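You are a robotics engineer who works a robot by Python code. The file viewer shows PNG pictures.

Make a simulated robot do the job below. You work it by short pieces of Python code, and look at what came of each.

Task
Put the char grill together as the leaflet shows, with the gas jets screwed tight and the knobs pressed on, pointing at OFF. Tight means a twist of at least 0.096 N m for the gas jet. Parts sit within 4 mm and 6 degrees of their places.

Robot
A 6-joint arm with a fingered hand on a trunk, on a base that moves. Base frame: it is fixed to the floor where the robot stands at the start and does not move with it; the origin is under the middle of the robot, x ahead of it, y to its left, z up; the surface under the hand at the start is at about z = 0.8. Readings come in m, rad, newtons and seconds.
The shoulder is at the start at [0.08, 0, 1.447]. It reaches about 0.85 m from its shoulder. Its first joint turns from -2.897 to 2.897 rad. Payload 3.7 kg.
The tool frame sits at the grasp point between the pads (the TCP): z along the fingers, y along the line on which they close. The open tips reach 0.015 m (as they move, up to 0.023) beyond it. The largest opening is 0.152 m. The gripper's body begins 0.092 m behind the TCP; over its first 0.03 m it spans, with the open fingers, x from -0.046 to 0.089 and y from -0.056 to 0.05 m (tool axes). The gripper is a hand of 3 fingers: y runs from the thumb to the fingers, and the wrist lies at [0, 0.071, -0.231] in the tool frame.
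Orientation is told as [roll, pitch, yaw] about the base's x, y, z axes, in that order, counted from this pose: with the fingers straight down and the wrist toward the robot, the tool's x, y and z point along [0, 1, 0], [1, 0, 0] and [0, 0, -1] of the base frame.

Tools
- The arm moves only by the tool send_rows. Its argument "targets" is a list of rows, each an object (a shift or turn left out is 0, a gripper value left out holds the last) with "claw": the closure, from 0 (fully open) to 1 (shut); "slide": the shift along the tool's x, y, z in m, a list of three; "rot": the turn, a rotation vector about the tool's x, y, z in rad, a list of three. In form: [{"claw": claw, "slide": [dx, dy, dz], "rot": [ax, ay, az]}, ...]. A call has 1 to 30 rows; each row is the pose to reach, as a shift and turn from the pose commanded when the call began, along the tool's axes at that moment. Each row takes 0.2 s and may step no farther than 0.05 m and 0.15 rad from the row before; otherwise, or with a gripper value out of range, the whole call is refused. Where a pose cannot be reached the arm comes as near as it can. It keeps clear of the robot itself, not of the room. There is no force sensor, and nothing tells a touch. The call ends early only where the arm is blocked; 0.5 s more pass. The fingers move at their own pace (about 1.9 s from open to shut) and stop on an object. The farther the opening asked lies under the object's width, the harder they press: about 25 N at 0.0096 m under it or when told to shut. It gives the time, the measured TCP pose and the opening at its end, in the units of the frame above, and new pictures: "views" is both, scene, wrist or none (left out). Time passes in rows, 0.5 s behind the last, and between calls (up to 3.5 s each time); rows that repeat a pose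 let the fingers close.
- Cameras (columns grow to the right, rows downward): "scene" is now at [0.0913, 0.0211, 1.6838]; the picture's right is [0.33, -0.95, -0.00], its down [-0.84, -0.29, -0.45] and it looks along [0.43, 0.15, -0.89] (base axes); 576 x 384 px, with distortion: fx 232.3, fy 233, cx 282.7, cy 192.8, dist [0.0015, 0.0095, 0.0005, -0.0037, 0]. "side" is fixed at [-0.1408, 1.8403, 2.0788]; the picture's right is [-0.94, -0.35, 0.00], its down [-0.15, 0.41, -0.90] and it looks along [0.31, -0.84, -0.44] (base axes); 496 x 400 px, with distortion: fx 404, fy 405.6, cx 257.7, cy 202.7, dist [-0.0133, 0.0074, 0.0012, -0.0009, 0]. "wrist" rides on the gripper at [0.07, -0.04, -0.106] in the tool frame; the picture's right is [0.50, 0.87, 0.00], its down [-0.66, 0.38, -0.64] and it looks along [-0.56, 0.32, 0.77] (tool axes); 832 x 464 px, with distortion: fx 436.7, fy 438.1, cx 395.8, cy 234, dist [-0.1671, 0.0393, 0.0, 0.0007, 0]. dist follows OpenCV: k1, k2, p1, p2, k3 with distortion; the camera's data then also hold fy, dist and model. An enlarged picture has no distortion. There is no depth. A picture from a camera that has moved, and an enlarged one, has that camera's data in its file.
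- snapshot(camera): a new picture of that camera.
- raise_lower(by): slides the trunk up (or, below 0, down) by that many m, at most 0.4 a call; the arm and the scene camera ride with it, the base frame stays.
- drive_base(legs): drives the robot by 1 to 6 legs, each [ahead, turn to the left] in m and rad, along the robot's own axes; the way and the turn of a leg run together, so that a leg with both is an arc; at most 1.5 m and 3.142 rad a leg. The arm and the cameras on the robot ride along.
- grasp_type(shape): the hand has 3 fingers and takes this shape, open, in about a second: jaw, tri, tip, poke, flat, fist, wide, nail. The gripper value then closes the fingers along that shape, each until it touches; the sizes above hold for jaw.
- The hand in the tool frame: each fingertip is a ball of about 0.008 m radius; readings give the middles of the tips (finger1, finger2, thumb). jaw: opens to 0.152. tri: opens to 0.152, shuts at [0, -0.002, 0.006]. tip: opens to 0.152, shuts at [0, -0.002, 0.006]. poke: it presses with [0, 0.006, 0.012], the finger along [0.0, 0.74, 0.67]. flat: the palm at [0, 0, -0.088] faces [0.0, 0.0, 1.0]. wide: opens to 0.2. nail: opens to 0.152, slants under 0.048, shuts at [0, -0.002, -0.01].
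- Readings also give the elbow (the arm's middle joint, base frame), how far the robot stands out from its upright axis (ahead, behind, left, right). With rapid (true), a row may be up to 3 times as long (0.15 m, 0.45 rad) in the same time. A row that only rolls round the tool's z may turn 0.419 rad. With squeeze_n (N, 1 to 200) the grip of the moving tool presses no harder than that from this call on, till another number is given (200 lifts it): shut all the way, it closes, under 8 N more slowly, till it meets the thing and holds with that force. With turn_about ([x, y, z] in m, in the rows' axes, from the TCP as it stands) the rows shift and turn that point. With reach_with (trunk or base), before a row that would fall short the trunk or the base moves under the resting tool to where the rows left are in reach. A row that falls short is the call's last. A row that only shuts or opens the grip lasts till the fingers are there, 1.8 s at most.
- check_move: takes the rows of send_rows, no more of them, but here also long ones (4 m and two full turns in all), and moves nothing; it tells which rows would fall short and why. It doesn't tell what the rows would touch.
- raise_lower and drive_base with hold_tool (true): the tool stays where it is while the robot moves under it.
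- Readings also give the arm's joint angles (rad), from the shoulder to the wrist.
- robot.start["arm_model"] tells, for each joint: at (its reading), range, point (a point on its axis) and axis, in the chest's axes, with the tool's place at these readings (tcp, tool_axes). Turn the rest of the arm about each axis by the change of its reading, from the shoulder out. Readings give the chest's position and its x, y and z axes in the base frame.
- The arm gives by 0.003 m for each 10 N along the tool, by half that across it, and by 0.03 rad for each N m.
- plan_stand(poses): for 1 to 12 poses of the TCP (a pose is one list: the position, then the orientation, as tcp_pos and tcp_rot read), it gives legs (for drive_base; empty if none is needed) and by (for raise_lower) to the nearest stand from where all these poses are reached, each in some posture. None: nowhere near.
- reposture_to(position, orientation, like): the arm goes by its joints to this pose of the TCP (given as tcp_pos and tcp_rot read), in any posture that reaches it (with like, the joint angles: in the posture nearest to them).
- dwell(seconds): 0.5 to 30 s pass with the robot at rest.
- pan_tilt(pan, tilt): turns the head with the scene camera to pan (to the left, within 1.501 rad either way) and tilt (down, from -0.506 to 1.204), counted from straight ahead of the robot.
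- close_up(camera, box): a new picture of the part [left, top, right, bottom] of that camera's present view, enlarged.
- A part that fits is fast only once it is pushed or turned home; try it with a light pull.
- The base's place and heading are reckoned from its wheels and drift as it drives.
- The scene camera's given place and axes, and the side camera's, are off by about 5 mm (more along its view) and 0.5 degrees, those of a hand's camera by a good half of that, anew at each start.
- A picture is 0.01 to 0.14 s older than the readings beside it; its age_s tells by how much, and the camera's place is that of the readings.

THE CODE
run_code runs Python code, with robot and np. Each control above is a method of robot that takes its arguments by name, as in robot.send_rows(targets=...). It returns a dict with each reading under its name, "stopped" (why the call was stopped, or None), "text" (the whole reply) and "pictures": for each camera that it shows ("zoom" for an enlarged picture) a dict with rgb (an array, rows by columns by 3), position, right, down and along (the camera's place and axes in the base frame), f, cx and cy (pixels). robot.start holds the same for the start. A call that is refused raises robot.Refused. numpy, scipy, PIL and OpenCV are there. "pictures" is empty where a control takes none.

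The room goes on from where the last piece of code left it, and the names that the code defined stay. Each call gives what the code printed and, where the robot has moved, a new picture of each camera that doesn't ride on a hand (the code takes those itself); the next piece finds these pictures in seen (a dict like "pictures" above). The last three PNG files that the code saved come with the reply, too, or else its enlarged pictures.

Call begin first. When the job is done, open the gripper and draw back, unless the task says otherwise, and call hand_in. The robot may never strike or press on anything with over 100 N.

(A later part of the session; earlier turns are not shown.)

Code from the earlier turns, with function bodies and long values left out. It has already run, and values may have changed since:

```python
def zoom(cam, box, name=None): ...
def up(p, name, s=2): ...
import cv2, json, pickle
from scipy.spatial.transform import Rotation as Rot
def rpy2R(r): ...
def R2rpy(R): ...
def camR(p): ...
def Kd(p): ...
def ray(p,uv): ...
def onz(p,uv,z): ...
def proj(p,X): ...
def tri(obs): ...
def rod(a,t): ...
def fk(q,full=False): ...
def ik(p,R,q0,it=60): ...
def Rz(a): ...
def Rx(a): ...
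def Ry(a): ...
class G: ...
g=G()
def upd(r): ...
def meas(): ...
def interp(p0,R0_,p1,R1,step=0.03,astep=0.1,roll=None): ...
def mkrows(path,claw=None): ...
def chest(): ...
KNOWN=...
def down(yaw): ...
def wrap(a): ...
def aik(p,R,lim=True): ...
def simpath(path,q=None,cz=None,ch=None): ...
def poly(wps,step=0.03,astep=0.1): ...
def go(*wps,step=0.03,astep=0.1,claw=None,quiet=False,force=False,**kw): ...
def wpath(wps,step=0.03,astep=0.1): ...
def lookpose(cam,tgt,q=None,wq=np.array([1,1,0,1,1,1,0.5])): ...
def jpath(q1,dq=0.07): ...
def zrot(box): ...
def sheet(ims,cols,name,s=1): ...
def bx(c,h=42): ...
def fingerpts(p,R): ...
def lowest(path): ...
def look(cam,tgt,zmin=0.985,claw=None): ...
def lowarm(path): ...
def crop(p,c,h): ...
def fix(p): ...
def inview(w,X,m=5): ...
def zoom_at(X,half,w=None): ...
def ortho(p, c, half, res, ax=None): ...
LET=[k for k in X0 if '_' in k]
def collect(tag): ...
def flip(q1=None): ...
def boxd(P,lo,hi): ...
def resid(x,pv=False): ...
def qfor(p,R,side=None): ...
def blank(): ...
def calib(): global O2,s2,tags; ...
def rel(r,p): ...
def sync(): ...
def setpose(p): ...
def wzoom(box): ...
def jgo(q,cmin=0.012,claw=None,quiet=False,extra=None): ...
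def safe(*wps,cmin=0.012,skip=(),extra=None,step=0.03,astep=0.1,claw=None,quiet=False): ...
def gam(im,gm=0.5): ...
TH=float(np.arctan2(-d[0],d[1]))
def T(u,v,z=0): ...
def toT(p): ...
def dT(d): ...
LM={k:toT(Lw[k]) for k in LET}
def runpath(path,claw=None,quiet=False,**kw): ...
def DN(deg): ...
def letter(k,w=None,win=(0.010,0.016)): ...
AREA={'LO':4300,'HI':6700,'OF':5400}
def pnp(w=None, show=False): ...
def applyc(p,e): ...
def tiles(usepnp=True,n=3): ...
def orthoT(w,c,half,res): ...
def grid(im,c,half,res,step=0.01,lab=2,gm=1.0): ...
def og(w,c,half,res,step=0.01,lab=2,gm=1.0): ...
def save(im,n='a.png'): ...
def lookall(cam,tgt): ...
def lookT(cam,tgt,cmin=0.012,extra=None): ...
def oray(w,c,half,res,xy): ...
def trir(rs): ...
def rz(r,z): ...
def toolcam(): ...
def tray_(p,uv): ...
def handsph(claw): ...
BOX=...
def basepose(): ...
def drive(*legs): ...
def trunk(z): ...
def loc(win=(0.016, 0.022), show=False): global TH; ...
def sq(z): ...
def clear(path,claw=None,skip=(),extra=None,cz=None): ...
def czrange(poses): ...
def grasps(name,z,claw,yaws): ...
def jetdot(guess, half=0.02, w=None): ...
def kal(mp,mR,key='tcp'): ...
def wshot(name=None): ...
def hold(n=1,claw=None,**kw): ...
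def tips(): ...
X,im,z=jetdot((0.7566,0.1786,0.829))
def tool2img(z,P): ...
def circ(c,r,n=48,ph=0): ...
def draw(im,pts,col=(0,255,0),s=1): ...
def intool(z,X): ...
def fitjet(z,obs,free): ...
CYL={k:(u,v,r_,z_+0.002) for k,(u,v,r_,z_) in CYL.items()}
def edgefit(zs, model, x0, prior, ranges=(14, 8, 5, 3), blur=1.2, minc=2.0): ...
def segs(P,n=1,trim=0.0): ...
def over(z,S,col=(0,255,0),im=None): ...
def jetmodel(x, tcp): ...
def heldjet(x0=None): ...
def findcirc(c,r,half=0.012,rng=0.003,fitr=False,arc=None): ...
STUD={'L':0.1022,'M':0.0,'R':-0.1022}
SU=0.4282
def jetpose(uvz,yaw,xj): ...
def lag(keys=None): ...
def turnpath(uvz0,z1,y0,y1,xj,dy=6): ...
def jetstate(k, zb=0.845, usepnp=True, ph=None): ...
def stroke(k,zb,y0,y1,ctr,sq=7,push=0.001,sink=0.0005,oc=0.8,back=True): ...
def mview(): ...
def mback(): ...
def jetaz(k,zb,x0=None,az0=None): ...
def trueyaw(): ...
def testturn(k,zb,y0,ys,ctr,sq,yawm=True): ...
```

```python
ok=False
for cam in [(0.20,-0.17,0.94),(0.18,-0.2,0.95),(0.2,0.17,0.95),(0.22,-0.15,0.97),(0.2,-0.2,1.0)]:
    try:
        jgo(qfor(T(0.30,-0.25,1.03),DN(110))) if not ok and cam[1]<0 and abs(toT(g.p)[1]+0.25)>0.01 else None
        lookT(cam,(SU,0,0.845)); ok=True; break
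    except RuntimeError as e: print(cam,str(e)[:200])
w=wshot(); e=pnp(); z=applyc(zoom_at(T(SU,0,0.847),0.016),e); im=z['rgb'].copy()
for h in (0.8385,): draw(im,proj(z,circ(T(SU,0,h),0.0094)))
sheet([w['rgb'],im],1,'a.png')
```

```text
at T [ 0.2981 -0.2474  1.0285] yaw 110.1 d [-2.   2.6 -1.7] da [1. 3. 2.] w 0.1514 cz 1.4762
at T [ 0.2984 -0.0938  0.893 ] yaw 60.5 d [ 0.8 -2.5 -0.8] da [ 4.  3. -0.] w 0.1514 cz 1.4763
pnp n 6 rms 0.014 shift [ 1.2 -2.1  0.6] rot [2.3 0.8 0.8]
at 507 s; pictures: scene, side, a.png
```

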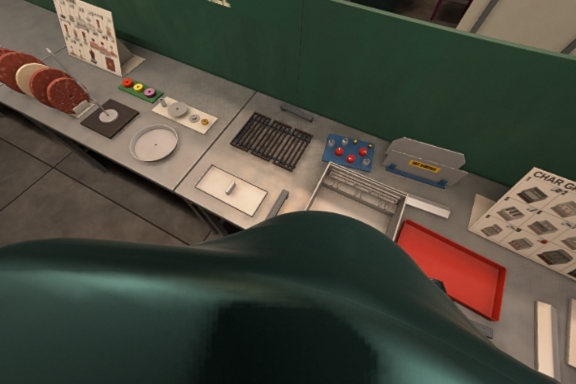

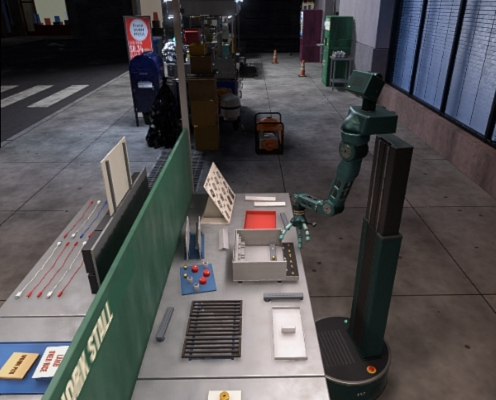

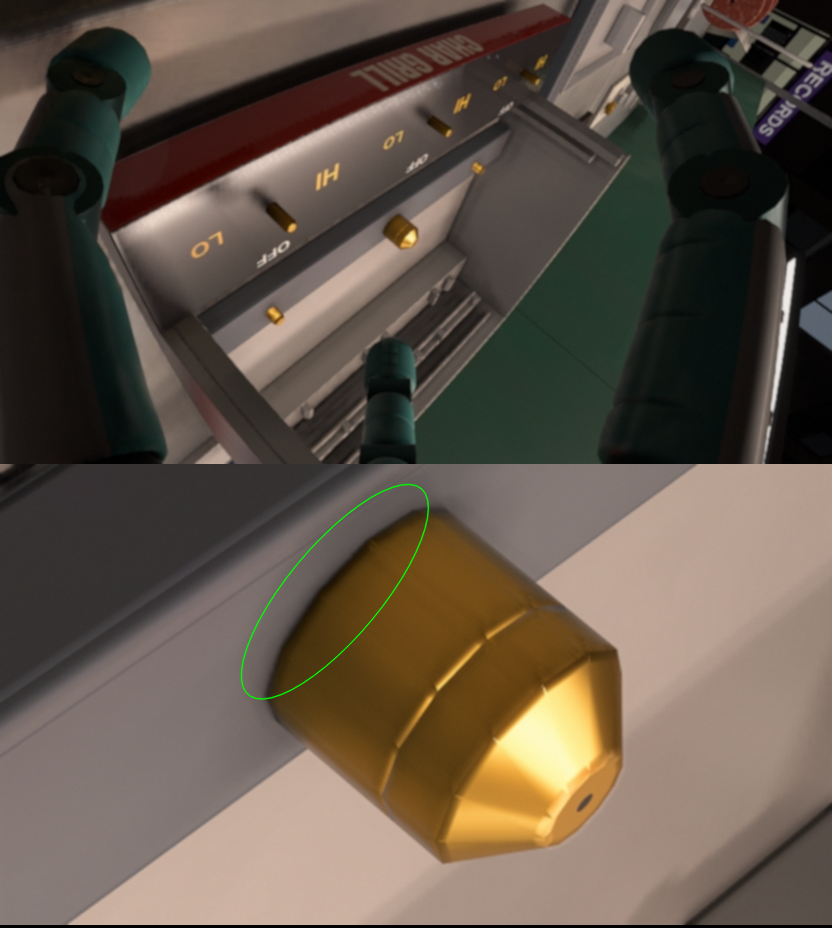

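```python
ims=[]
for k in 'RL':
    z=applyc(zoom_at(T(SU,STUD[k],0.844),0.008),e); im=z['rgb'].copy()
    for h,rr,col in ((0.8385,0.004,(0,255,0)),(0.8405,0.004,(255,0,0)),(0.8484,0.003,(0,255,255))): draw(im,proj(z,circ(T(SU,STUD[k],h),rr)),col)
    ims.append(im[:,200:630])
sheet(ims,2,'a.png')
```

```text
at 507 s; pictures: a.png
```

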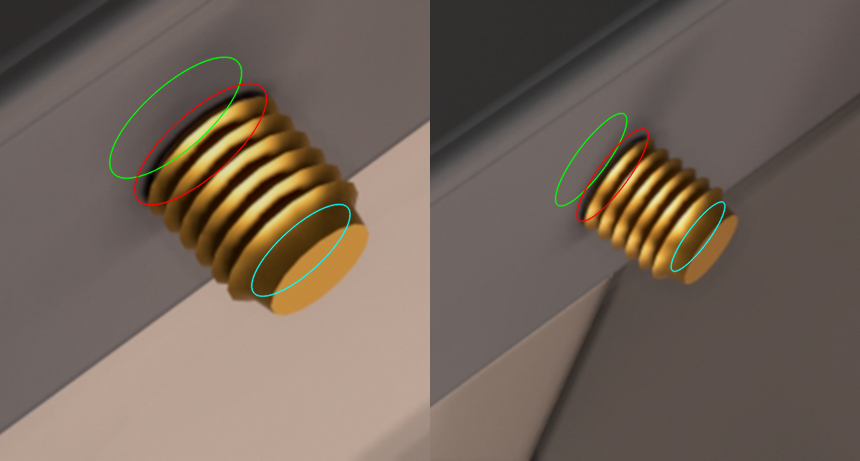

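```python
MZ=0.841; SZ=0.850; SU=0.4284
BOX['manif']=([0.4127,-0.155,0.8],[0.4437,0.155,MZ])
for k in ['wallL','wallR','wallB','postLi','postRi','postLo','postRo','ledge1','ledge2','ledge3']: BOX[k][1][2]+=0.002
def lean(ymid,az,deg,y):
    # hand at heading y; its top leans by deg toward azimuth az (taken at heading ymid), lean fixed in the hand
    a=TH+np.radians(az); Rl=Rot.from_rotvec(np.radians(deg)*np.array([-np.sin(a),np.cos(a),0])).as_matrix()
    return Rz(np.radians(y-ymid))@Rl@DN(ymid)
def tippose(uvz,R): return T(*uvz)-R@np.array([0,0,0.006]),R
for k,ym,az in [('L',90,-90),('R',30,90),('R',150,90)]:
    for deg in (0,5,8):
        s=''
        for dy in range(-32,33,4):
            ps=tippose((SU,STUD[k],MZ+0.012),lean(ym,az,deg,ym+dy)); cl=clear([ps],0.84,skip=('manif',)); ok=len([x for x in aik(chest()[1].T@(ps[0]-chest()[0]),chest()[1].T@ps[1]) if x[2]==(1,-1)])
            s+='%d:%.0f%s '%(dy,cl[0]*1000,'' if ok else 'x')
        print(k,ym,deg,s)
blank()
```

```text
L 90 0 -32:-6 -28:-4 -24:-6 -20:-9 -16:-9 -12:-6 -8:-3 -4:0 0:3 4:6 8:8 12:5 16:3 20:0 24:-2 28:-4 32:-6 
L 90 5 -32:-3 -28:-5 -24:-8 -20:-7 -16:-5 -12:-2 -8:1 -4:4 0:7 4:10 8:12 12:10 16:7 20:4 24:2 28:-0 32:-3 
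L 90 8 -32:-4 -28:-6 -24:-7 -20:-5 -16:-2 -12:1 -8:4 -4:7 0:10 4:13 8:15 12:12 16:9 20:7 24:4 28:2 32:-0 
R 30 0 -32:-6 -28:-4 -24:-2 -20:0 -16:3 -12:5 -8:8 -4:6 0:3 4:0 8:-3 12:-6 16:-9 20:-9 24:-6 28:-4 32:-6 
R 30 5 -32:-3 -28:-0 -24:2 -20:4 -16:7 -12:10 -8:12 -4:10 0:7 4:4 8:1 12:-2 16:-5 20:-7 24:-8 28:-5 32:-3 
R 30 8 -32:-0 -28:2 -24:4 -20:7 -16:9 -12:12 -8:15 -4:13 0:10 4:7 8:4 12:1 16:-2 20:-5 24:-7 28:-6 32:-4 
R 150 0 -32:-6 -28:-4 -24:-2 -20:0 -16:3 -12:5 -8:8 -4:6 0:3 4:0x 8:-3x 12:-6 16:-9 20:-9 24:-6 28:-4 32:-6 
R 150 5 -32:-3 -28:-0 -24:2 -20:4 -16:7 -12:10 -8:12 -4:10 0:7 4:4x 8:1x 12:-2x 16:-5 20:-7 24:-8 28:-5 32:-3 
R 150 8 -32:-0 -28:2 -24:4 -20:7 -16:9 -12:12 -8:15 -4:13 0:10 4:7 8:4x 12:1x 16:-2 20:-5 24:-7 28:-6 32:-4
at 507 s; pictures: a.png
```

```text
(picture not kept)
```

```python
BOX['mat']=([0.72,-0.02,0.8],[0.93,0.245,0.809])
jgo(qfor(T(0.30,-0.2,1.04),DN(110)),quiet=True)
jgo(qfor(T(0.48,0.08,1.08),DN(140)),claw=0.8)
def heading(deg):
    d=np.radians(deg-basepose()[1])
    if abs(d)>0.02: drive([0,d])
drive([0.205,0])
trunk(1.40)
safe((T(0.76,0.11,1.03),DN(135)))
trunk(1.26)
safe((T(0.8857,0.1072,0.885),DN(135)),step=0.02)
wshot(); X,im,z=jetdot((0.8857,0.1072,0.830)); print(X); sheet([g.w['rgb'],cv2.resize(im,(464,464))],2,'a.png',0.8)
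```

```text
Traceback (most recent call last):
  File "code75", line 3, in <module>
    jgo(qfor(T(0.30,-0.2,1.04),DN(110)),quiet=True)
    ~~~^^^^^^^^^^^^^^^^^^^^^^^^^^^^^^^^^^^^^^^^^^^^
  File "code35", line 49, in jgo
    if cl[0]<cmin: raise RuntimeError('close %s'%(cl,))
                   ^^^^^^^^^^^^^^^^^^^^^^^^^^^^^^^^^^^^
RuntimeError: close (0.011, 'panel', (1, 17))
at 507 s; pictures: none, as the robot has not moved
```

```python
safe((g.p+Rz(TH)@[-0.01,0,0.08],None),cmin=0.008,quiet=True)
jgo(qfor(T(0.30,-0.2,1.04),DN(110)),quiet=True)
jgo(qfor(T(0.48,0.08,1.08),DN(140)),claw=0.8)
def heading(deg):
    d=np.radians(deg-basepose()[1])
    if abs(d)>0.02: drive([0,d])
drive([0.205,0])
trunk(1.40)
safe((T(0.76,0.11,1.03),DN(135)))
trunk(1.26)
safe((T(0.8857,0.1072,0.885),DN(135)),step=0.02)
wshot(); X,im,z=jetdot((0.8857,0.1072,0.830)); print(X); sheet([g.w['rgb'],cv2.resize(im,(464,464))],2,'a.png',0.8)
```

```text
Traceback (most recent call last):
  File "code76", line 2, in <module>
    safe((g.p+Rz(TH)@[-0.01,0,0.08],None),cmin=0.008,quiet=True)
    ~~~~^^^^^^^^^^^^^^^^^^^^^^^^^^^^^^^^^^^^^^^^^^^^^^^^^^^^^^^^
  File "code35", line 56, in safe
    return go(*wps,step=step,astep=astep,claw=claw,quiet=quiet)
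  File "code12", line 5, in go
    if (s['bad'] or s['jump']>0.6) and not force: raise RuntimeError('plan: %s'%s)
                                                  ^^^^^^^^^^^^^^^^^^^^^^^^^^^^^^^^
RuntimeError: plan: {'bad': [2], 'marg': -0.025, 'elbowz': 1.143, 'jump': 0.13, 'q': array([ 1.14,  0.14,  0.  ,  1.68,  0.07, -2.03, -2.16])}
at 507 s; pictures: none, as the robot has not moved
```

```python
safe((g.p+Rz(TH)@[0,0,0.05],None),cmin=0.008,quiet=True)
jgo(qfor(T(0.30,-0.2,1.04),DN(110)),quiet=True)
jgo(qfor(T(0.48,0.08,1.08),DN(140)),claw=0.8)
def heading(deg):
    d=np.radians(deg-basepose()[1])
    if abs(d)>0.02: drive([0,d])
drive([0.205,0])
trunk(1.40)
safe((T(0.76,0.11,1.03),DN(135)))
trunk(1.26)
safe((T(0.8857,0.1072,0.885),DN(135)),step=0.02)
wshot(); X,im,z=jetdot((0.8857,0.1072,0.830)); print(X); sheet([g.w['rgb'],cv2.resize(im,(464,464))],2,'a.png',0.8)
```

```text
at T [0.4817 0.0805 1.0812] yaw 139.7 d [1.6 0.4 1.1] da [-4.  3. -5.] w 0.0308 cz 1.4762
base (array([0.1997, 0.08  ]), np.float64(9.471475140022166)) stopped None [] tcp [0.685  0.1146 1.0806]
chest 1.4009 tcp [0.6832 0.1146 1.0062]
at T [0.7601 0.1105 1.0285] yaw 134.9 d [ 0.1  0.5 -1.5] da [-1.  6. -2.] w 0.0289 cz 1.4009
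chest 1.2621 tcp [0.7596 0.1117 0.8883]
Traceback (most recent call last):
  File "code77", line 12, in <module>
    safe((T(0.8857,0.1072,0.885),DN(135)),step=0.02)
    ~~~~^^^^^^^^^^^^^^^^^^^^^^^^^^^^^^^^^^^^^^^^^^^^
  File "code35", line 55, in safe
    if cl[0]<cmin: raise RuntimeError('close %s'%(cl,))
                   ^^^^^^^^^^^^^^^^^^^^^^^^^^^^^^^^^^^^
RuntimeError: close (0.0096, 'wallL', (0, 23))
at 521 s; pictures: scene, side
```

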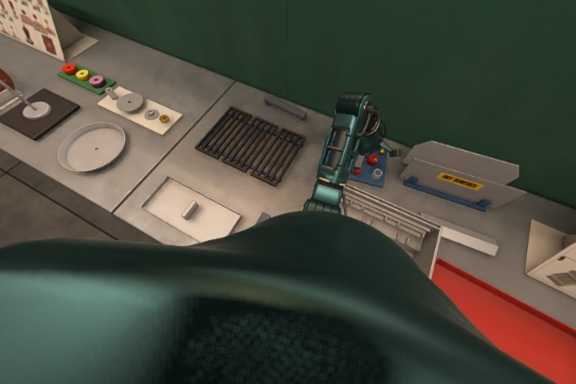

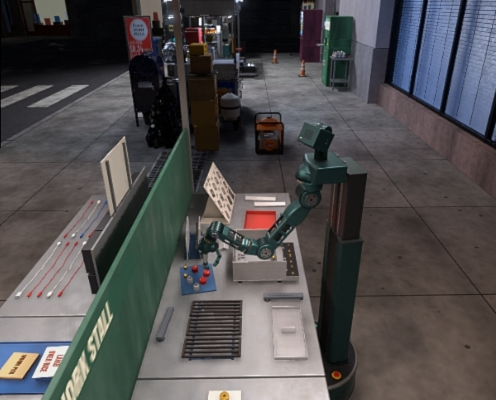

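```python
print(toT(g.r['elbow']), clear([(g.p,g.R)]))
save(zoom('side',[235,215,305,285])['rgb'],'b.png')
_trunk=trunk
def trunk(z,cmin=0.015,extra=None,skip=()):
    by=z-g.r['chest position'][2]; cl=clear([(g.p+[0,0,by],g.R)],cz=z,extra=extra,skip=skip)
    if by<0 and cl[0]<cmin: raise RuntimeError('trunk close %s'%(cl,))
    _trunk(z)
path=poly([(T(0.8857,0.1072,0.90),DN(135))],0.02); print([clear([p])[0] for p in path])
safe((T(0.8857,0.1072,0.90),DN(135)),step=0.02,cmin=0.005)
safe((T(0.8857,0.1072,0.875),DN(135)),step=0.02,cmin=0.005)
wshot(); X,im,z=jetdot((0.8857,0.1072,0.830)); print(X); sheet([g.w['rgb'],cv2.resize(im,(464,464))],2,'a.png',0.8)
```

```text
[0.4812 0.1271 0.9892] (0.001, 'wallL', (0, 23))
[0.0102, 0.0206, 0.0325, 0.0447, 0.0447, 0.0474, 0.0383]
at T [0.8853 0.1069 0.8988] yaw 135.1 d [-0.4 -0.3 -1.2] da [-4. -1.  1.] w 0.0289 cz 1.262
at T [0.8847 0.1082 0.8747] yaw 135.1 d [-1.   1.  -0.3] da [-4. -4.  1.] w 0.0289 cz 1.2621
[0.8876 0.1074 0.83  ]
at 524 s; pictures: scene, side, b.png, a.png
```

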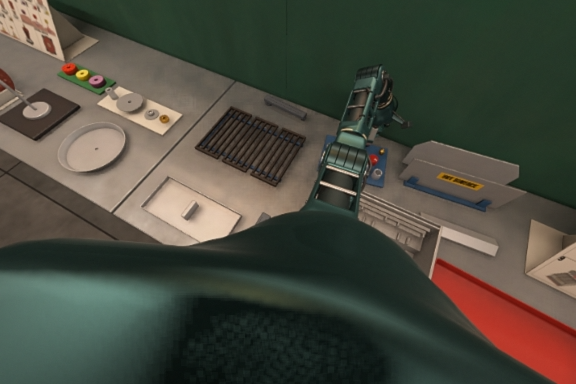

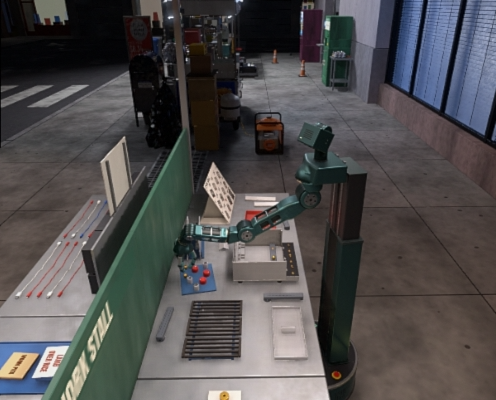

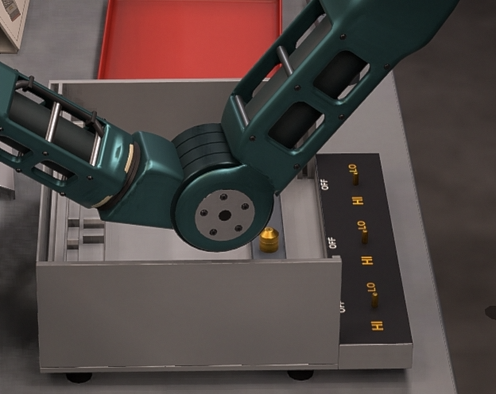

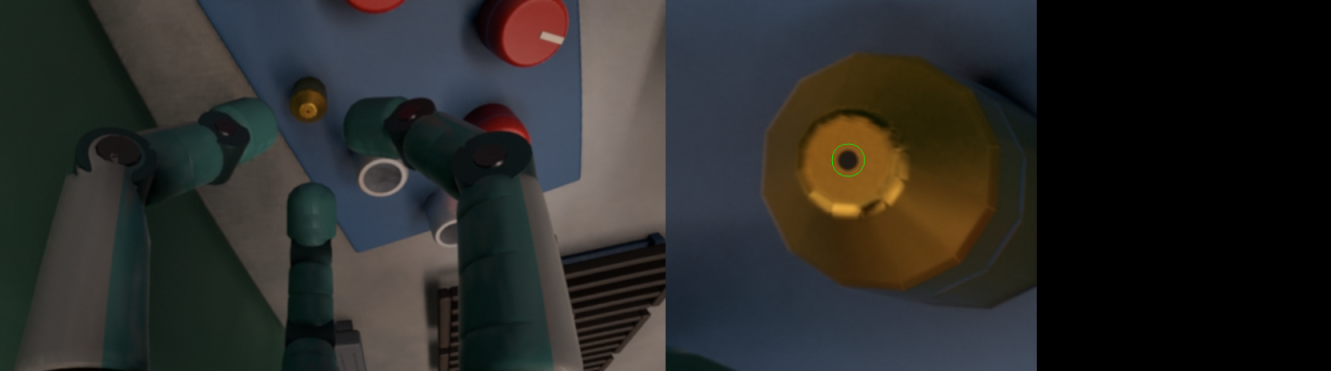

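```python
def pickjet(name,yaw,X,ztop=0.830):
    sk=(name,'mat','table'); rs=[]
    for zz in [0.85,0.8275]:
        safe((T(X[0],X[1],zz),DN(yaw)),step=0.008,cmin=0.002,skip=sk,quiet=True)
        wshot(); X,im,z=jetdot((X[0],X[1],ztop)); print(X)
    safe((T(X[0],X[1],0.8270),DN(yaw)),step=0.008,cmin=0.002,skip=sk,quiet=True)
    hold(3,1.0,squeeze_n=7); print(tips())
    wshot(); x0=np.array([0,0,0.018,0,0,-0.3]); best=None
    xa,ia=fitheld(x0)
    go((g.p+[0,0,0.02],None),step=0.005,quiet=True); go((g.p+[0,0,0.04],None),step=0.015,quiet=True)
    wshot(); xb,ib=heldjet(xa); print(tips()); sheet([ia,ib],2,'a.png',0.8); del CYL[name]
    return xb
def fitheld(x0):
    w=g.w; z=zoom_at(w['tcp'][0]+w['tcp'][1]@(x0[:3]-[0,0,0.009]),0.014); tcp=z['tcp']
    X=tcp[0]+tcp[1]@(x0[:3]-[0,0,0.02112]); im,P=ortho(z,X,0.006,0.00005); f=im.astype('f4'); gr=f[...,0]-f[...,2]
    a=cv2.GaussianBlur(gr,(0,0),7); ring=np.zeros((101,101),'f4'); cv2.circle(ring,(50,50),36,1,22); ring/=ring.sum()
    s=cv2.filter2D(gr,-1,ring)-a; ys,xs_=np.unravel_index(s.argmax(),s.shape)
    xb=tcp[1].T@(P[ys,xs_]-[0,0,0.02112]-tcp[0]); best=None
    for p0 in np.radians([-40,-32.5,-25,-17.5]):
        x,q=edgefit(z,lambda x:jetmodel(x,tcp),np.r_[xb,0,0,p0],[0.001,0.001,0.001,0.04,0.04,0.3],ranges=(10,5,3))
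        if best is None or q[0]<best[1][0]: best=(x,q)
    x,q=best; print('held: base in tool mm',(x[:3]*1000).round(2),'tilt deg',np.degrees(x[3:5]).round(1),'ph %.1f'%np.degrees(x[5]),q)
    return x,over(z,jetmodel(x,tcp))[:,170:660]
xj=pickjet('jetB',135,X)
```

```text
[0.8871 0.1072 0.83  ]
[0.8871 0.1074 0.83  ]
tips [[13.1, 7.4, 5.7], [-14.2, 8.0, 5.3], [-0.4, -14.8, 6.1]] circle c [-0.7  0.6] r 15.4 w 14.3
held: base in tool mm [ 0.06  0.17 17.59] tilt deg [-0.  -0.1] ph -25.9 (0.31, 42)
jet base in tool mm [-0.17  0.65 18.03] tilt deg [-1.  1.] ph -25.1 (0.79, 42)
tips [[13.5, 6.5, 6.2], [-14.1, 8.5, 5.7], [-0.4, -14.8, 6.1]] circle c [-0.8  0.6] r 15.4 w 14.8
at 530 s; pictures: scene, side, a.png
```

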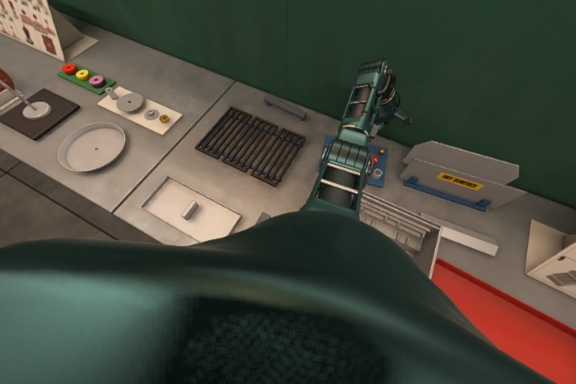

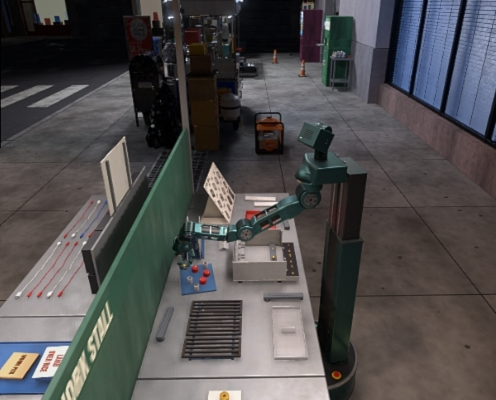

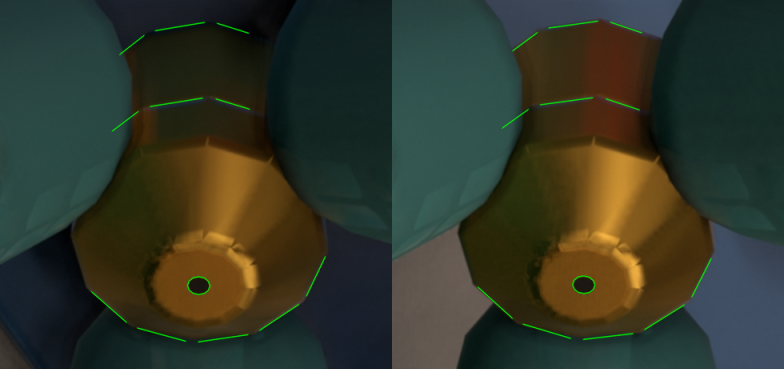

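```python
def goback(yaw=140):
    trunk(1.476)
    safe((T(0.68,0.12,1.04),DN(yaw)),quiet=True)
    drive([-0.205,0])
    safe((T(0.37,-0.03,0.98),DN(140)),quiet=True)
    loc()
g.claw=0.9
goback()
safe((T(SU,0.08,0.97),DN(104)),quiet=True)
safe((T(SU,STUD['L'],0.94),DN(100)),step=0.015,cmin=0.004,quiet=True)
safe((T(SU,STUD['L'],SZ+0.025+0.018),DN(100)),step=0.01,cmin=0.004)
wshot('b.png'); xj,i1=heldjet(xj)
xs,q,i2=findcirc((SU,STUD['L'],SZ),0.003); print(xs,q)
sheet([i1,i2],2,'a.png',0.8)
```

```text
chest 1.4723 tcp [0.8881 0.1087 1.0982]
base (array([-0.002 ,  0.0511]), np.float64(9.586066699048343)) stopped None [] tcp [0.476  0.085  1.0416]
loc n 2 shift mm [-2.   0.9] rot deg -0.27 res 0.07 scale 1.0014
loc n 4 shift mm [ 0.1 -0.1] rot deg 0.02 res 0.15 scale 1.0013
at T [0.4274 0.1022 0.8938] yaw 100.2 d [-1.  -0.   0.8] da [ 1. -1.  4.] w 0.0141 cz 1.4715
jet base in tool mm [ 0.19  0.67 17.74] tilt deg [-1.   1.1] ph -24.9 (0.48, 42)
[0.4279 0.1015 0.003 ] (0.15, 36)
at 544 s; pictures: scene, side, b.png, a.png
```

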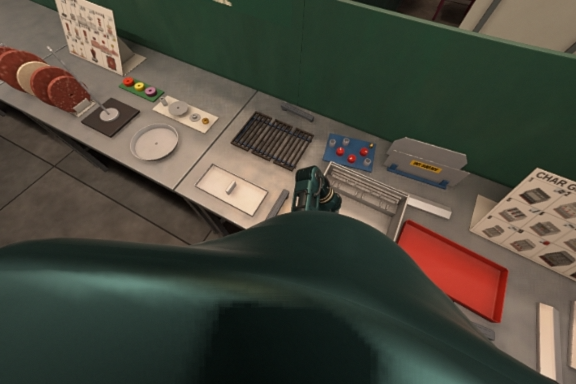

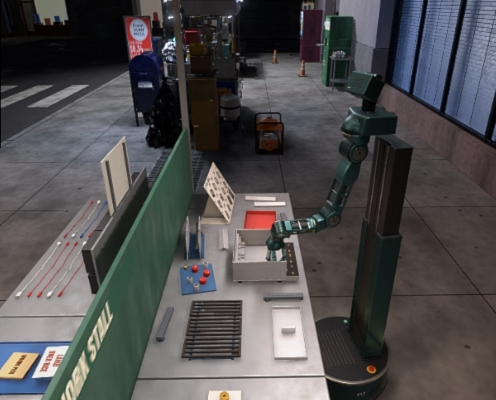

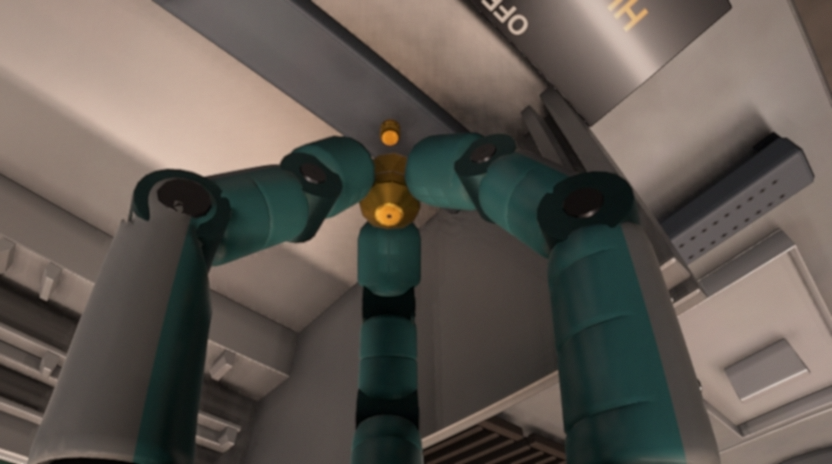

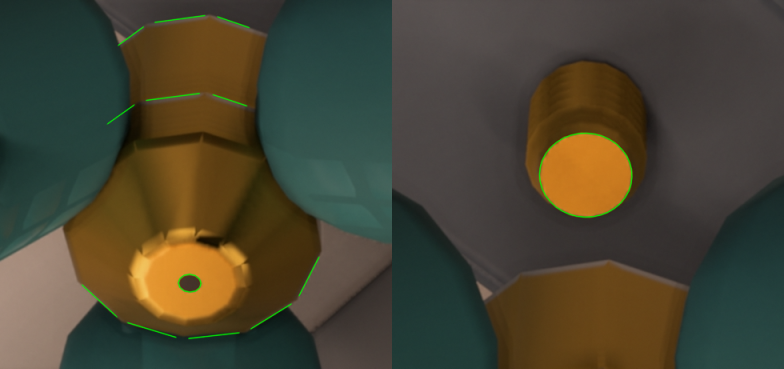

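```python
def setjet(k,xs,xj,y0,y1):
    path=[jetpose((xs[0],xs[1],SZ+0.003),y0,xj),jetpose((xs[0],xs[1],0.843),y1,xj)]; print(clear(path,0.9,skip=('manif',)))
    go(jetpose((xs[0],xs[1],SZ+0.02),y0,xj),step=0.005,astep=0.04,quiet=True)
    go(jetpose((xs[0],xs[1],SZ+0.003),y0,xj),step=0.005)
    g.free=False
    for zz in [SZ-0.001,SZ-0.0035,0.8432]:
        go(jetpose((xs[0],xs[1],zz),y0,xj),step=0.001)
        wshot(); x2,i1=heldjet(xj); print('   base z',round((g.cp+g.cR@x2[:3])[2],4))
    return x2,i1
x2,i1=setjet('L',xs,xj,105,90); save(i1)
```

```text
(0.0051, 'postLo', (1, 8))
at T [0.4278 0.0999 0.8706] yaw 104.9 d [-0.  -1.2 -0.2] da [ 3.  1. -1.] w 0.0137 cz 1.4715
at T [0.4277 0.1009 0.8673] yaw 104.9 d [-0.2 -0.2  0.5] da [ 3.  1. -1.] w 0.0143 cz 1.4715
jet base in tool mm [ 0.04  0.7  17.75] tilt deg [-1.4  0.3] ph -24.6 (0.5, 42)
   base z 0.8499
at T [0.4274 0.1014 0.8645] yaw 104.9 d [-0.4  0.3  0.2] da [ 3.  1. -1.] w 0.015 cz 1.4715
jet base in tool mm [-0.01  0.53 17.64] tilt deg [-0.2 -0.6] ph -24.7 (0.48, 42)
   base z 0.8477
at T [0.4273 0.1    0.862 ] yaw 104.9 d [-0.6 -1.1  1. ] da [ 3. -0. -1.] w 0.0148 cz 1.4708
jet base in tool mm [ 0.29  0.53 17.04] tilt deg [-0.9  1.1] ph -24.2 (0.5, 42)
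   base z 0.8451
at 550 s; pictures: scene, side, a.png
```

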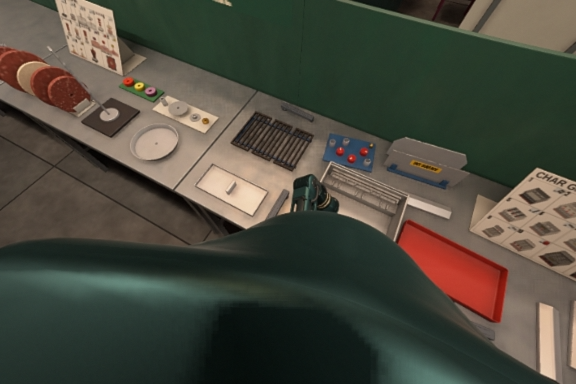

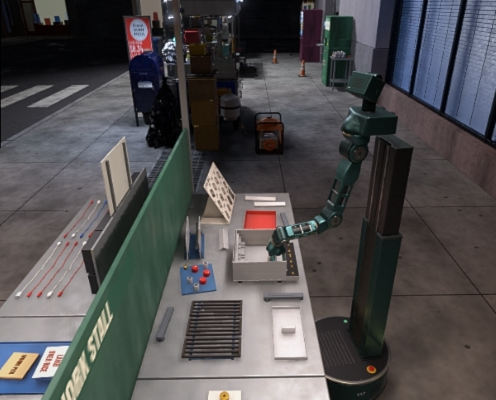

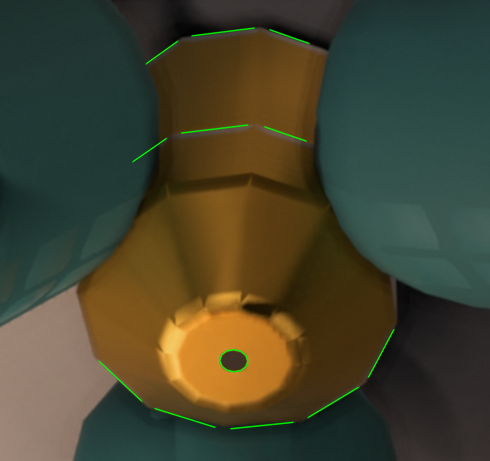

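```python
def runrows(L,**kw):
    for i in range(0,len(L),30):
        seg=L[i:i+30]; rows=mkrows([(p,R) for p,R,c in seg])
        for d,(p,R,c) in zip(rows,seg): d['claw']=float(c)
        r=upd(robot.send_rows(targets=rows,**kw)); g.p,g.R,g.claw=seg[-1]
        mp,mR=meas(); g.dp,g.da=dT(mp-g.p),dT(Rot.from_matrix(mR@g.R.T).as_rotvec())
        extra=[l for l in r['text'].split('\n') if l.split(':')[0] not in KNOWN]
        if r['stopped'] or extra or np.linalg.norm(g.dp)>0.008: print('!!',r['stopped'],extra,g.dp); raise RuntimeError('rows')
def strokerows(ctr,zb,ym,az,deg,d0,d1,push=0.001,oc=0.84,h=0.0118):
    P=lambda dy,dz=0:tippose((ctr[0],ctr[1],zb+h-dz),lean(ym,az,deg,ym+dy))
    n=int(np.ceil(abs(d1-d0)/8)); L=[(*P(d0),oc),(*P(d0),1.0),(*P(d0,push),1.0)]
    L+=[(*P(d0+(d1-d0)*i/n,push),1.0) for i in range(1,n+1)]+[(*P(d1,push),1.0),(*P(d1,push),oc)]
    L+=[(*P(d1+(d0-d1)*i/n),oc) for i in range(1,n+1)]
    return L
runpath([jetpose((xs[0],xs[1],0.8428),y,xj) for y in (105,101,97,93,90)])
wshot(); x2,i1=heldjet(x2)
go((g.p+[0,0,0.0015],None),quiet=True); hold(2,0.84); print(tips())
ctr=np.array([xs[0],xs[1]])
go(tippose((ctr[0],ctr[1],0.8452+0.0118),DN(106)),quiet=True)
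print(jetaz('L',0.8452)[:2])
for i in range(4):
    runrows(strokerows(ctr,0.8452,90,-90,0,16,0,push=0.002),squeeze_n=8); a=jetaz('L',0.8452); print(a[:2],(g.dp*1000).round(1))
sheet([g.w['rgb'],a[2]],2,'a.png',0.8)
```

```text
at T [0.4268 0.1001 0.862 ] yaw 90.0 d [-0.9 -1.   1.4] da [-2. -0.  1.] w 0.0149 cz 1.4707
jet base in tool mm [ 0.14  0.8  16.91] tilt deg [-1.3  0.9] ph -25.5 (0.44, 42)
tips [[17.5, 9.7, 5.6], [-17.6, 9.7, 5.9], [-0.1, -20.0, 5.4]] circle c [-0.1  0. ] r 20.0 w 23.4
(np.float64(26.0), 0.17)
(np.float64(10.9), 0.2) [-1.3 -0.2  0.9]
(np.float64(25.5), 0.19) [-0.9 -0.4  0.9]
(np.float64(11.6), 0.18) [-1.1 -0.3  1.1]
(np.float64(26.7), 0.13) [-0.6 -0.7 -0.1]
at 569 s; pictures: scene, side, a.png
```

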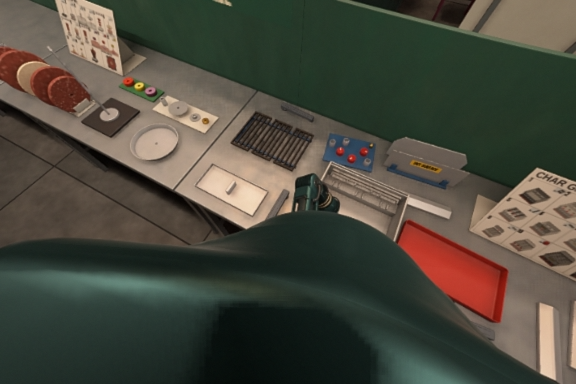

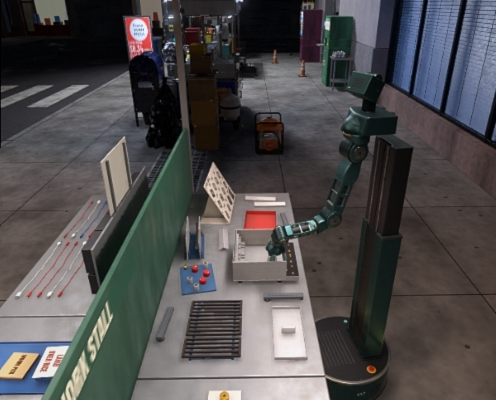

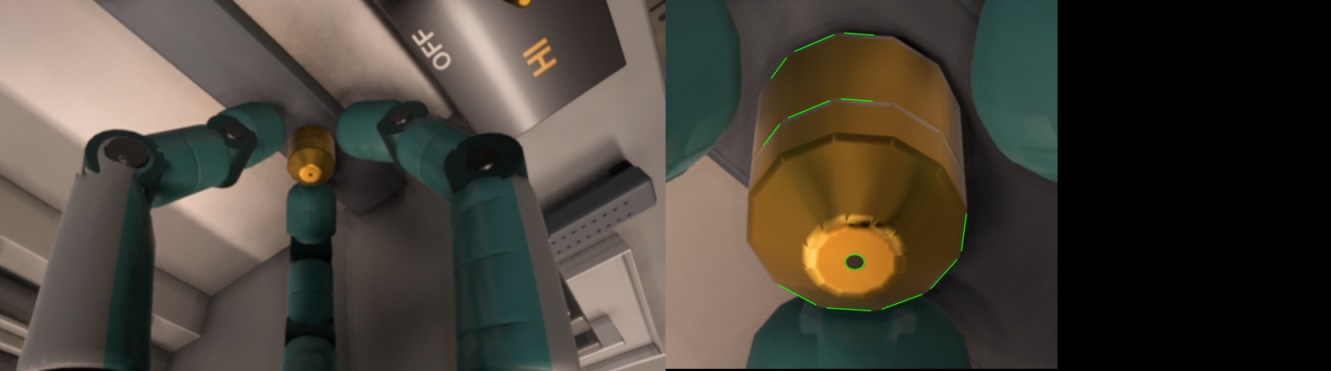

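```python
def dotheight(k,zb):
    w=g.w; z=zoom_at(T(SU,STUD[k],zb+0.02),0.012)
    X=T(SU,STUD[k],zb+0.0211); im,P=ortho(z,X,0.008,0.00005); f=im.astype('f4'); gr=f[...,0]-f[...,2]
    a=cv2.GaussianBlur(gr,(0,0),7); ring=np.zeros((101,101),'f4'); cv2.circle(ring,(50,50),36,1,22); ring/=ring.sum()
    s=cv2.filter2D(gr,-1,ring)-a; ys,xs_=np.unravel_index(s.argmax(),s.shape)
    o=toT(z['position']); v=toT(P[ys,xs_])-o; v/=np.linalg.norm(v)
    t=(np.array(ctr)-o[:2])@v[:2]/(v[:2]@v[:2]); return o[2]+v[2]*t-0.02112
def spin(k,ym,azl,deg,d0,d1,n,sq=8,push=0.001):
    zb=max(MZ,0.8452-g.tot/360*0.00125)
    L=strokerows(ctr,zb,ym,azl,deg,d0,d1); print('clearance',clear([(p,R) for p,R,c in L],0.84,skip=('manif',)),simpath([(p,R) for p,R,c in L])['bad'])
    go(L[0][:2],step=0.003,astep=0.05,quiet=True); az=jetaz(k,zb)[0]; log=[]
    for i in range(n):
        zb=max(MZ,0.8452-g.tot/360*0.00125)
        runrows(strokerows(ctr,zb,ym,azl,deg,d0,d1,push),squeeze_n=sq); a=jetaz(k,zb); d=(az-a[0]+3)%30-3; az=a[0]; g.tot+=d; log.append(round(float(d)))
        if d<4: break
    g.cp,g.cR=g.p.copy(),g.R.copy(); setpose(g.w)
    print(log,'total %.0f'%g.tot,'expected base %.4f'%zb,'seen %.4f'%dotheight(k,zb),(g.dp*1000).round(1)); return a[2]
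g.tot=75
i1=spin('L',90,-90,6,21,-3,6); i1=spin('L',90,-90,6,21,-3,10); sheet([g.w['rgb'],i1],2,'a.png',0.8)
```

```text
clearance (0.0051, 'wallL', (10, 14)) []
[23, 23, 23, 23, 23, 23] total 213 expected base 0.8445 seen 0.8442 [-0.4  0.2  0.8]
clearance (0.0051, 'wallL', (10, 14)) []
[21, 22, 24, 23, 22, 21, 23, 22, 22, 23] total 438 expected base 0.8438 seen 0.8437 [-0.7  0.3  0.4]
at 628 s; pictures: scene, side, a.png
```

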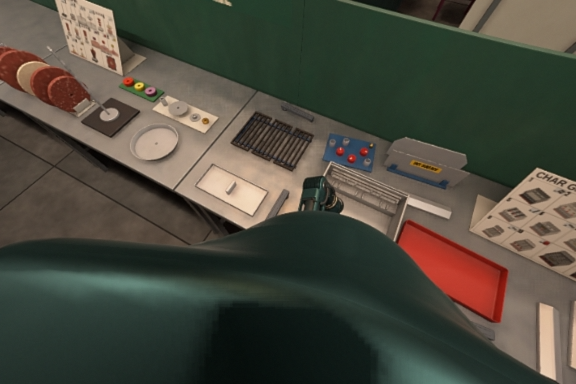

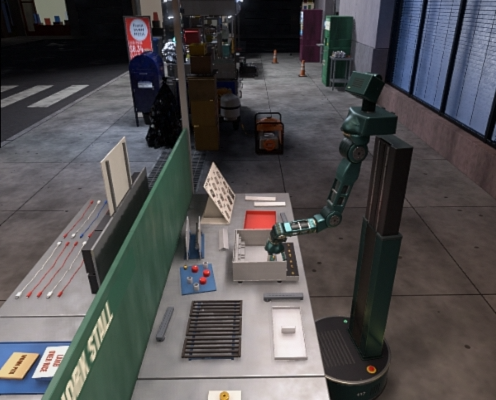

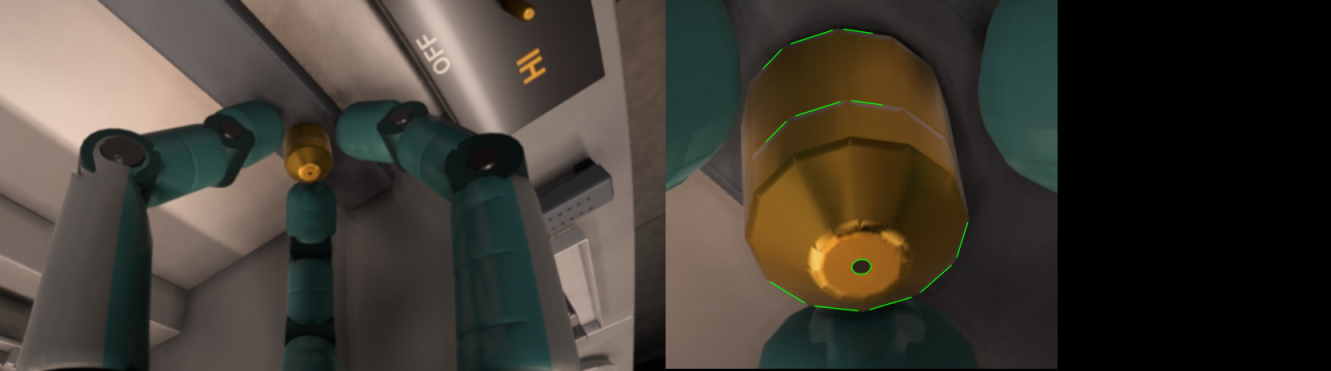

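```python
for j in range(3):
    t0=g.tot; i1=spin('L',90,-90,6,21,-3,14)
    if g.tot-t0<14*19: break
sheet([g.w['rgb'],i1],2,'a.png',0.6)
```

```text
clearance (0.0051, 'wallL', (10, 14)) []
[23, 22, 22, 22, 23, 21, 23, 22, 23, 23, 22, 22, 23, 20] total 752 expected base 0.8427 seen 0.8434 [-1.1 -0.3  0.5]
clearance (0.0051, 'wallL', (10, 14)) []
[21, 23, 22, 23, 23, 23, 22, 22, 22, 24, 21, 24, 22, 17] total 1061 expected base 0.8416 seen 0.8417 [-1.2  0.2 -0.5]
clearance (0.0051, 'wallL', (10, 14)) []
[4, 1] total 1066 expected base 0.8415 seen 0.8419 [-2.   0.6 -0.9]
at 739 s; pictures: scene, side, a.png
```

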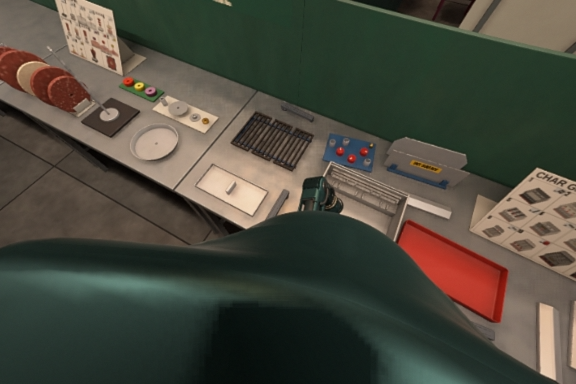

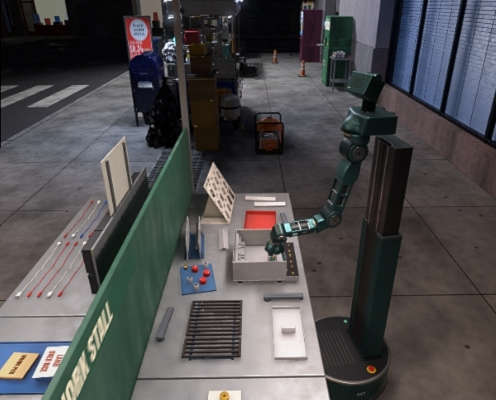

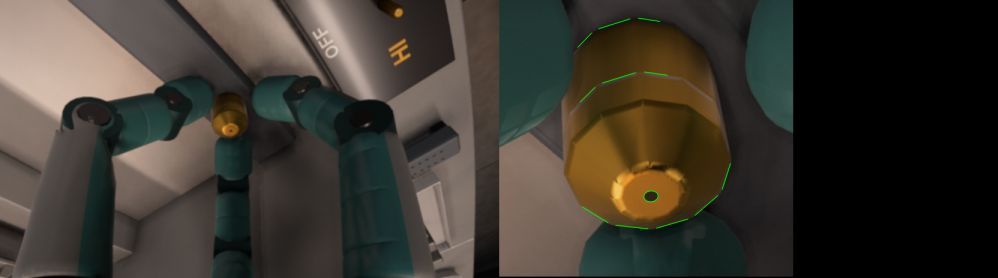

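```python
def tighten(k,ym,azl,deg,d0,d1,sq=14,n=3):
    zb=MZ+0.0005; az=jetaz(k,zb)[0]
    for i in range(n):
        L=strokerows(ctr,zb,ym,azl,deg,d0,d1,0.0005); m=[j for j,l in enumerate(L) if l[2]==1.0][-1]+1
        runrows(L[:m],squeeze_n=sq); y1=g.r['tcp_rot'][2]; t1=trueyaw()
        runrows(L[m:m+1]*2); y2=g.r['tcp_rot'][2]; t2=trueyaw()
        runrows(L[m+1:]); a=jetaz(k,zb); d=(az-a[0]+3)%30-3; az=a[0]
        print('turned %.1f'%d,'lag by reading %.0f mrad'%(1000*wrap(y1-y2)),'by camera',None if t1 is None or t2 is None else round(t1[0]-t2[0],1))
    return a[2]
i1=tighten('L',90,-90,6,21,-3); sheet([g.w['rgb'],i1],2,'a.png',0.6)
```

```text
turned 14.1 lag by reading 4 mrad by camera None
turned 0.6 lag by reading 3 mrad by camera None
turned -0.3 lag by reading 2 mrad by camera None
at 753 s; pictures: scene, side, a.png
```

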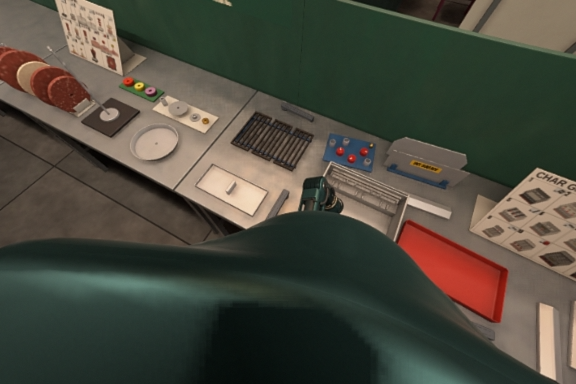

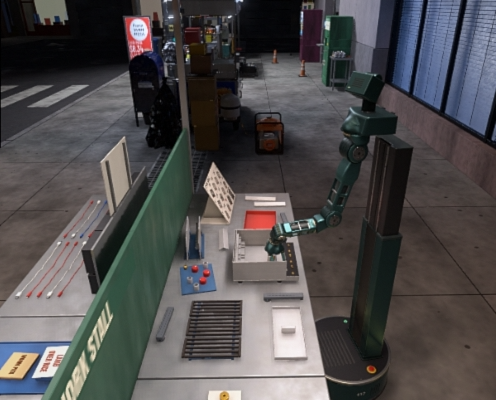

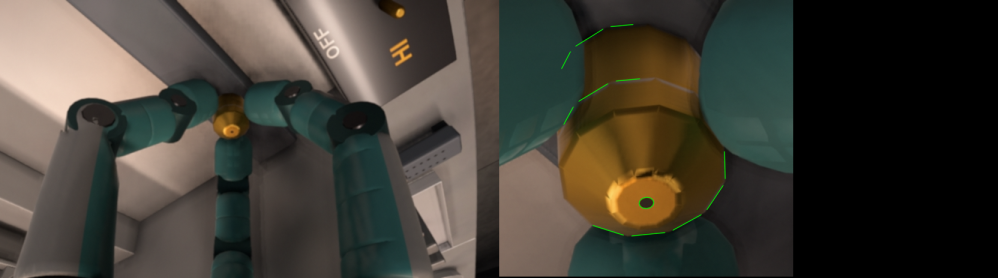

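```python
print(tips(), g.claw); hold(3,0.84); print(tips())
def camturn(za,zb_,pts):
    # turn about the vertical between two wrist views, from patches of lettering on the panel's plane
    A=[];B=[]
    for (a,b),c in zip(zip(za,zb_),pts):
        b=dict(b); b['position']=a['position']; b['right'],b['down'],b['along']=a['right'],a['down'],a['along']
        ia=ortho(a,T(*c),0.011,0.00005)[0][...,0].astype('f4'); ib=ortho(b,T(*c),0.011,0.00005)[0][...,0].astype('f4')
        s,_=cv2.phaseCorrelate(ia,ib,cv2.createHanningWindow(ia.shape[::-1],cv2.CV_32F))
        A.append(c[:2]); B.append(np.array(c[:2])-np.array([s[1],s[0]])*0.00005)
    A,B=np.array(A),np.array(B); a,b=A-A.mean(0),B-B.mean(0)
    return round(1000*np.arctan2((a[:,0]*b[:,1]-a[:,1]*b[:,0]).sum(),(a*b).sum()),1),((B-A)*1000).round(2).tolist()
def tighten(k,ym,azl,deg,d0,d1,keys,sq=14,n=2):
    zb=MZ+0.0005; az=jetaz(k,zb)[0]; pts=[LM[x] for x in keys]
    for i in range(n):
        L=strokerows(ctr,zb,ym,azl,deg,d0,d1,0.0005); m=[j for j,l in enumerate(L) if l[2]==1.0][-1]+1
        runrows(L[:2]+L[1:m],squeeze_n=sq); y1=g.r['tcp_rot'][2]; t=tips(); wshot(); z1=[zoom_at(T(*c),0.018) for c in pts]
        runrows(L[m:m+1]*4); y2=g.r['tcp_rot'][2]; wshot(); z2=[zoom_at(T(*c),0.018) for c in pts]; w2=g.r['width']
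        runrows(L[m+1:]); a=jetaz(k,zb); d=(az-a[0]+3)%30-3; az=a[0]
        print('turned %.1f'%d,'lag by reading %.0f mrad'%(1000*wrap(y1-y2)),'by camera',camturn(z1,z2,pts) if len(pts)>1 else None,t[t.index('circle'):],w2)
    return a[2]
i1=tighten('L',90,-90,6,21,0,['OFF_L','HI_L']); sheet([g.w['rgb'],i1],2,'a.png',0.6)
```

```text
tips [[12.9, 7.2, 4.7], [-16.9, 10.3, 6.2], [-0.3, -17.9, 4.5]] circle c [-3.  -0.5] r 17.6 w 22.1 0.84
tips [[14.1, 8.4, 5.2], [-16.9, 10.3, 6.2], [-0.3, -17.9, 4.5]] circle c [-2.   0.1] r 18.1 w 21.3
turned 0.2 lag by reading 8 mrad by camera (np.float64(5.0), [[-0.84, 0.74], [-0.78, 0.39]]) circle c [-2.  -0.5] r 14.6 w 14.4 0.023
turned -0.2 lag by reading 10 mrad by camera (np.float64(-1.7), [[-0.9, -0.56], [-0.04, -1.28]]) circle c [-1.5 -0.4] r 14.5 w 14.7 0.024
at 763 s; pictures: scene, side, a.png
```

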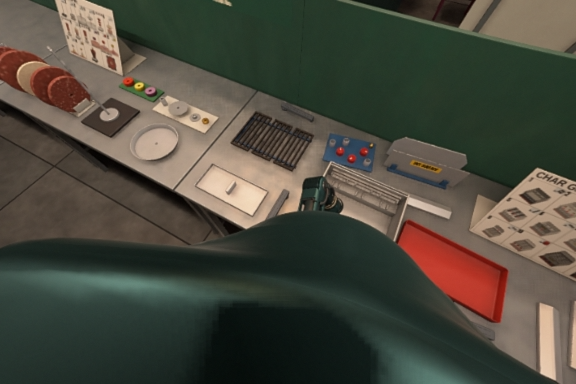

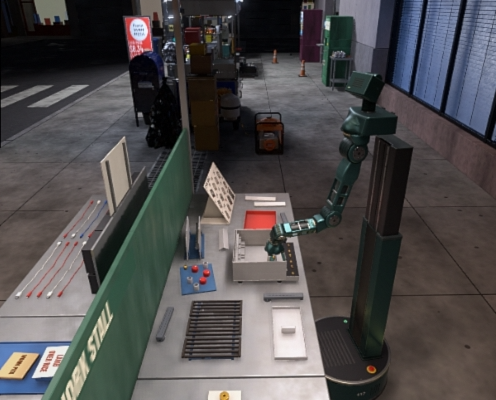

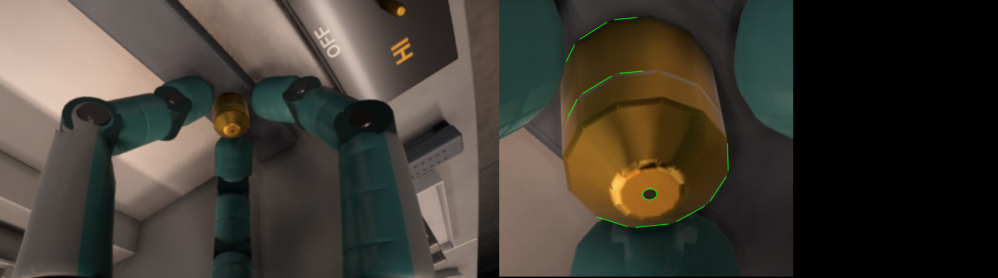

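```python
g.free=True
CYL['jL']=(SU,STUD['L'],0.0095,0.862)
go(tippose((ctr[0],ctr[1],0.875),lean(90,-90,6,100)),step=0.005,quiet=True)
safe((T(SU,0.09,0.96),DN(100)),cmin=0.003,step=0.015,quiet=True)
safe((T(0.48,0.08,1.08),DN(140)),claw=0.82,quiet=True)
del BOX['rack']
BOX.update({'fpanel':([0.822,-0.37,0.8],[0.90,-0.10,0.918]),'fpanelL':([0.822,-0.10,0.8],[0.858,-0.047,0.918]),
 'guardL1':([0.890,-0.06,0.8],[0.906,-0.04,0.914]),'guard':([0.890,-0.37,0.8],[0.96,-0.06,0.935])})
drive([0.21,0])
grasps('jetC',0.827,0.82,[125,130,135,140,145])
trunk(1.38)
safe((T(0.84,0.05,1.03),DN(138)))
print(czrange([(T(0.8956,0.0357,z_),DN(138)) for z_ in (0.827,0.875)]))
blank()
```

```text
base (array([0.2096, 0.0758]), np.float64(9.890802589830162)) stopped None [] tcp [0.6944 0.1163 1.0778]
125 (0.0022, 'knC', (0, 6)) [(1.1, 0.3)] [(1.28, 0.12)]
130 (0.0032, 'fpanelL', (0, 1)) [(1.1, 0.32)] [(1.29, 0.14)]
135 (0.0031, 'guard', (0, 1)) [(1.1, 0.34)] [(1.3, 0.15)]
140 (-0.002, 'guard', (0, 1)) [(1.1, 0.35)] [(1.31, 0.14)]
145 (-0.005, 'guard', (0, 1)) [(1.1, 0.3)] [(1.32, 0.1)]
chest 1.3792 tcp [0.6926 0.1165 0.9875]
at T [0.8393 0.052  1.0333] yaw 138.1 d [-0.7  2.   3.3] da [4. 2. 1.] w 0.0278 cz 1.3792
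[(1.1, 0.38), (1.11, 0.4), (1.12, 0.41), (1.13, 0.43), (1.14, 0.45), (1.15, 0.47), (1.16, 0.48), (1.17, 0.48), (1.18, 0.49), (1.19, 0.51), (1.2, 0.52), (1.21, 0.53), (1.22, 0.54), (1.23, 0.54), (1.24, 0.5), (1.25, 0.46), (1.26, 0.42), (1.27, 0.36), (1.28, 0.3), (1.29, 0.22), (1.3, 0.11)]
at 773 s; pictures: scene, side, a.png
```

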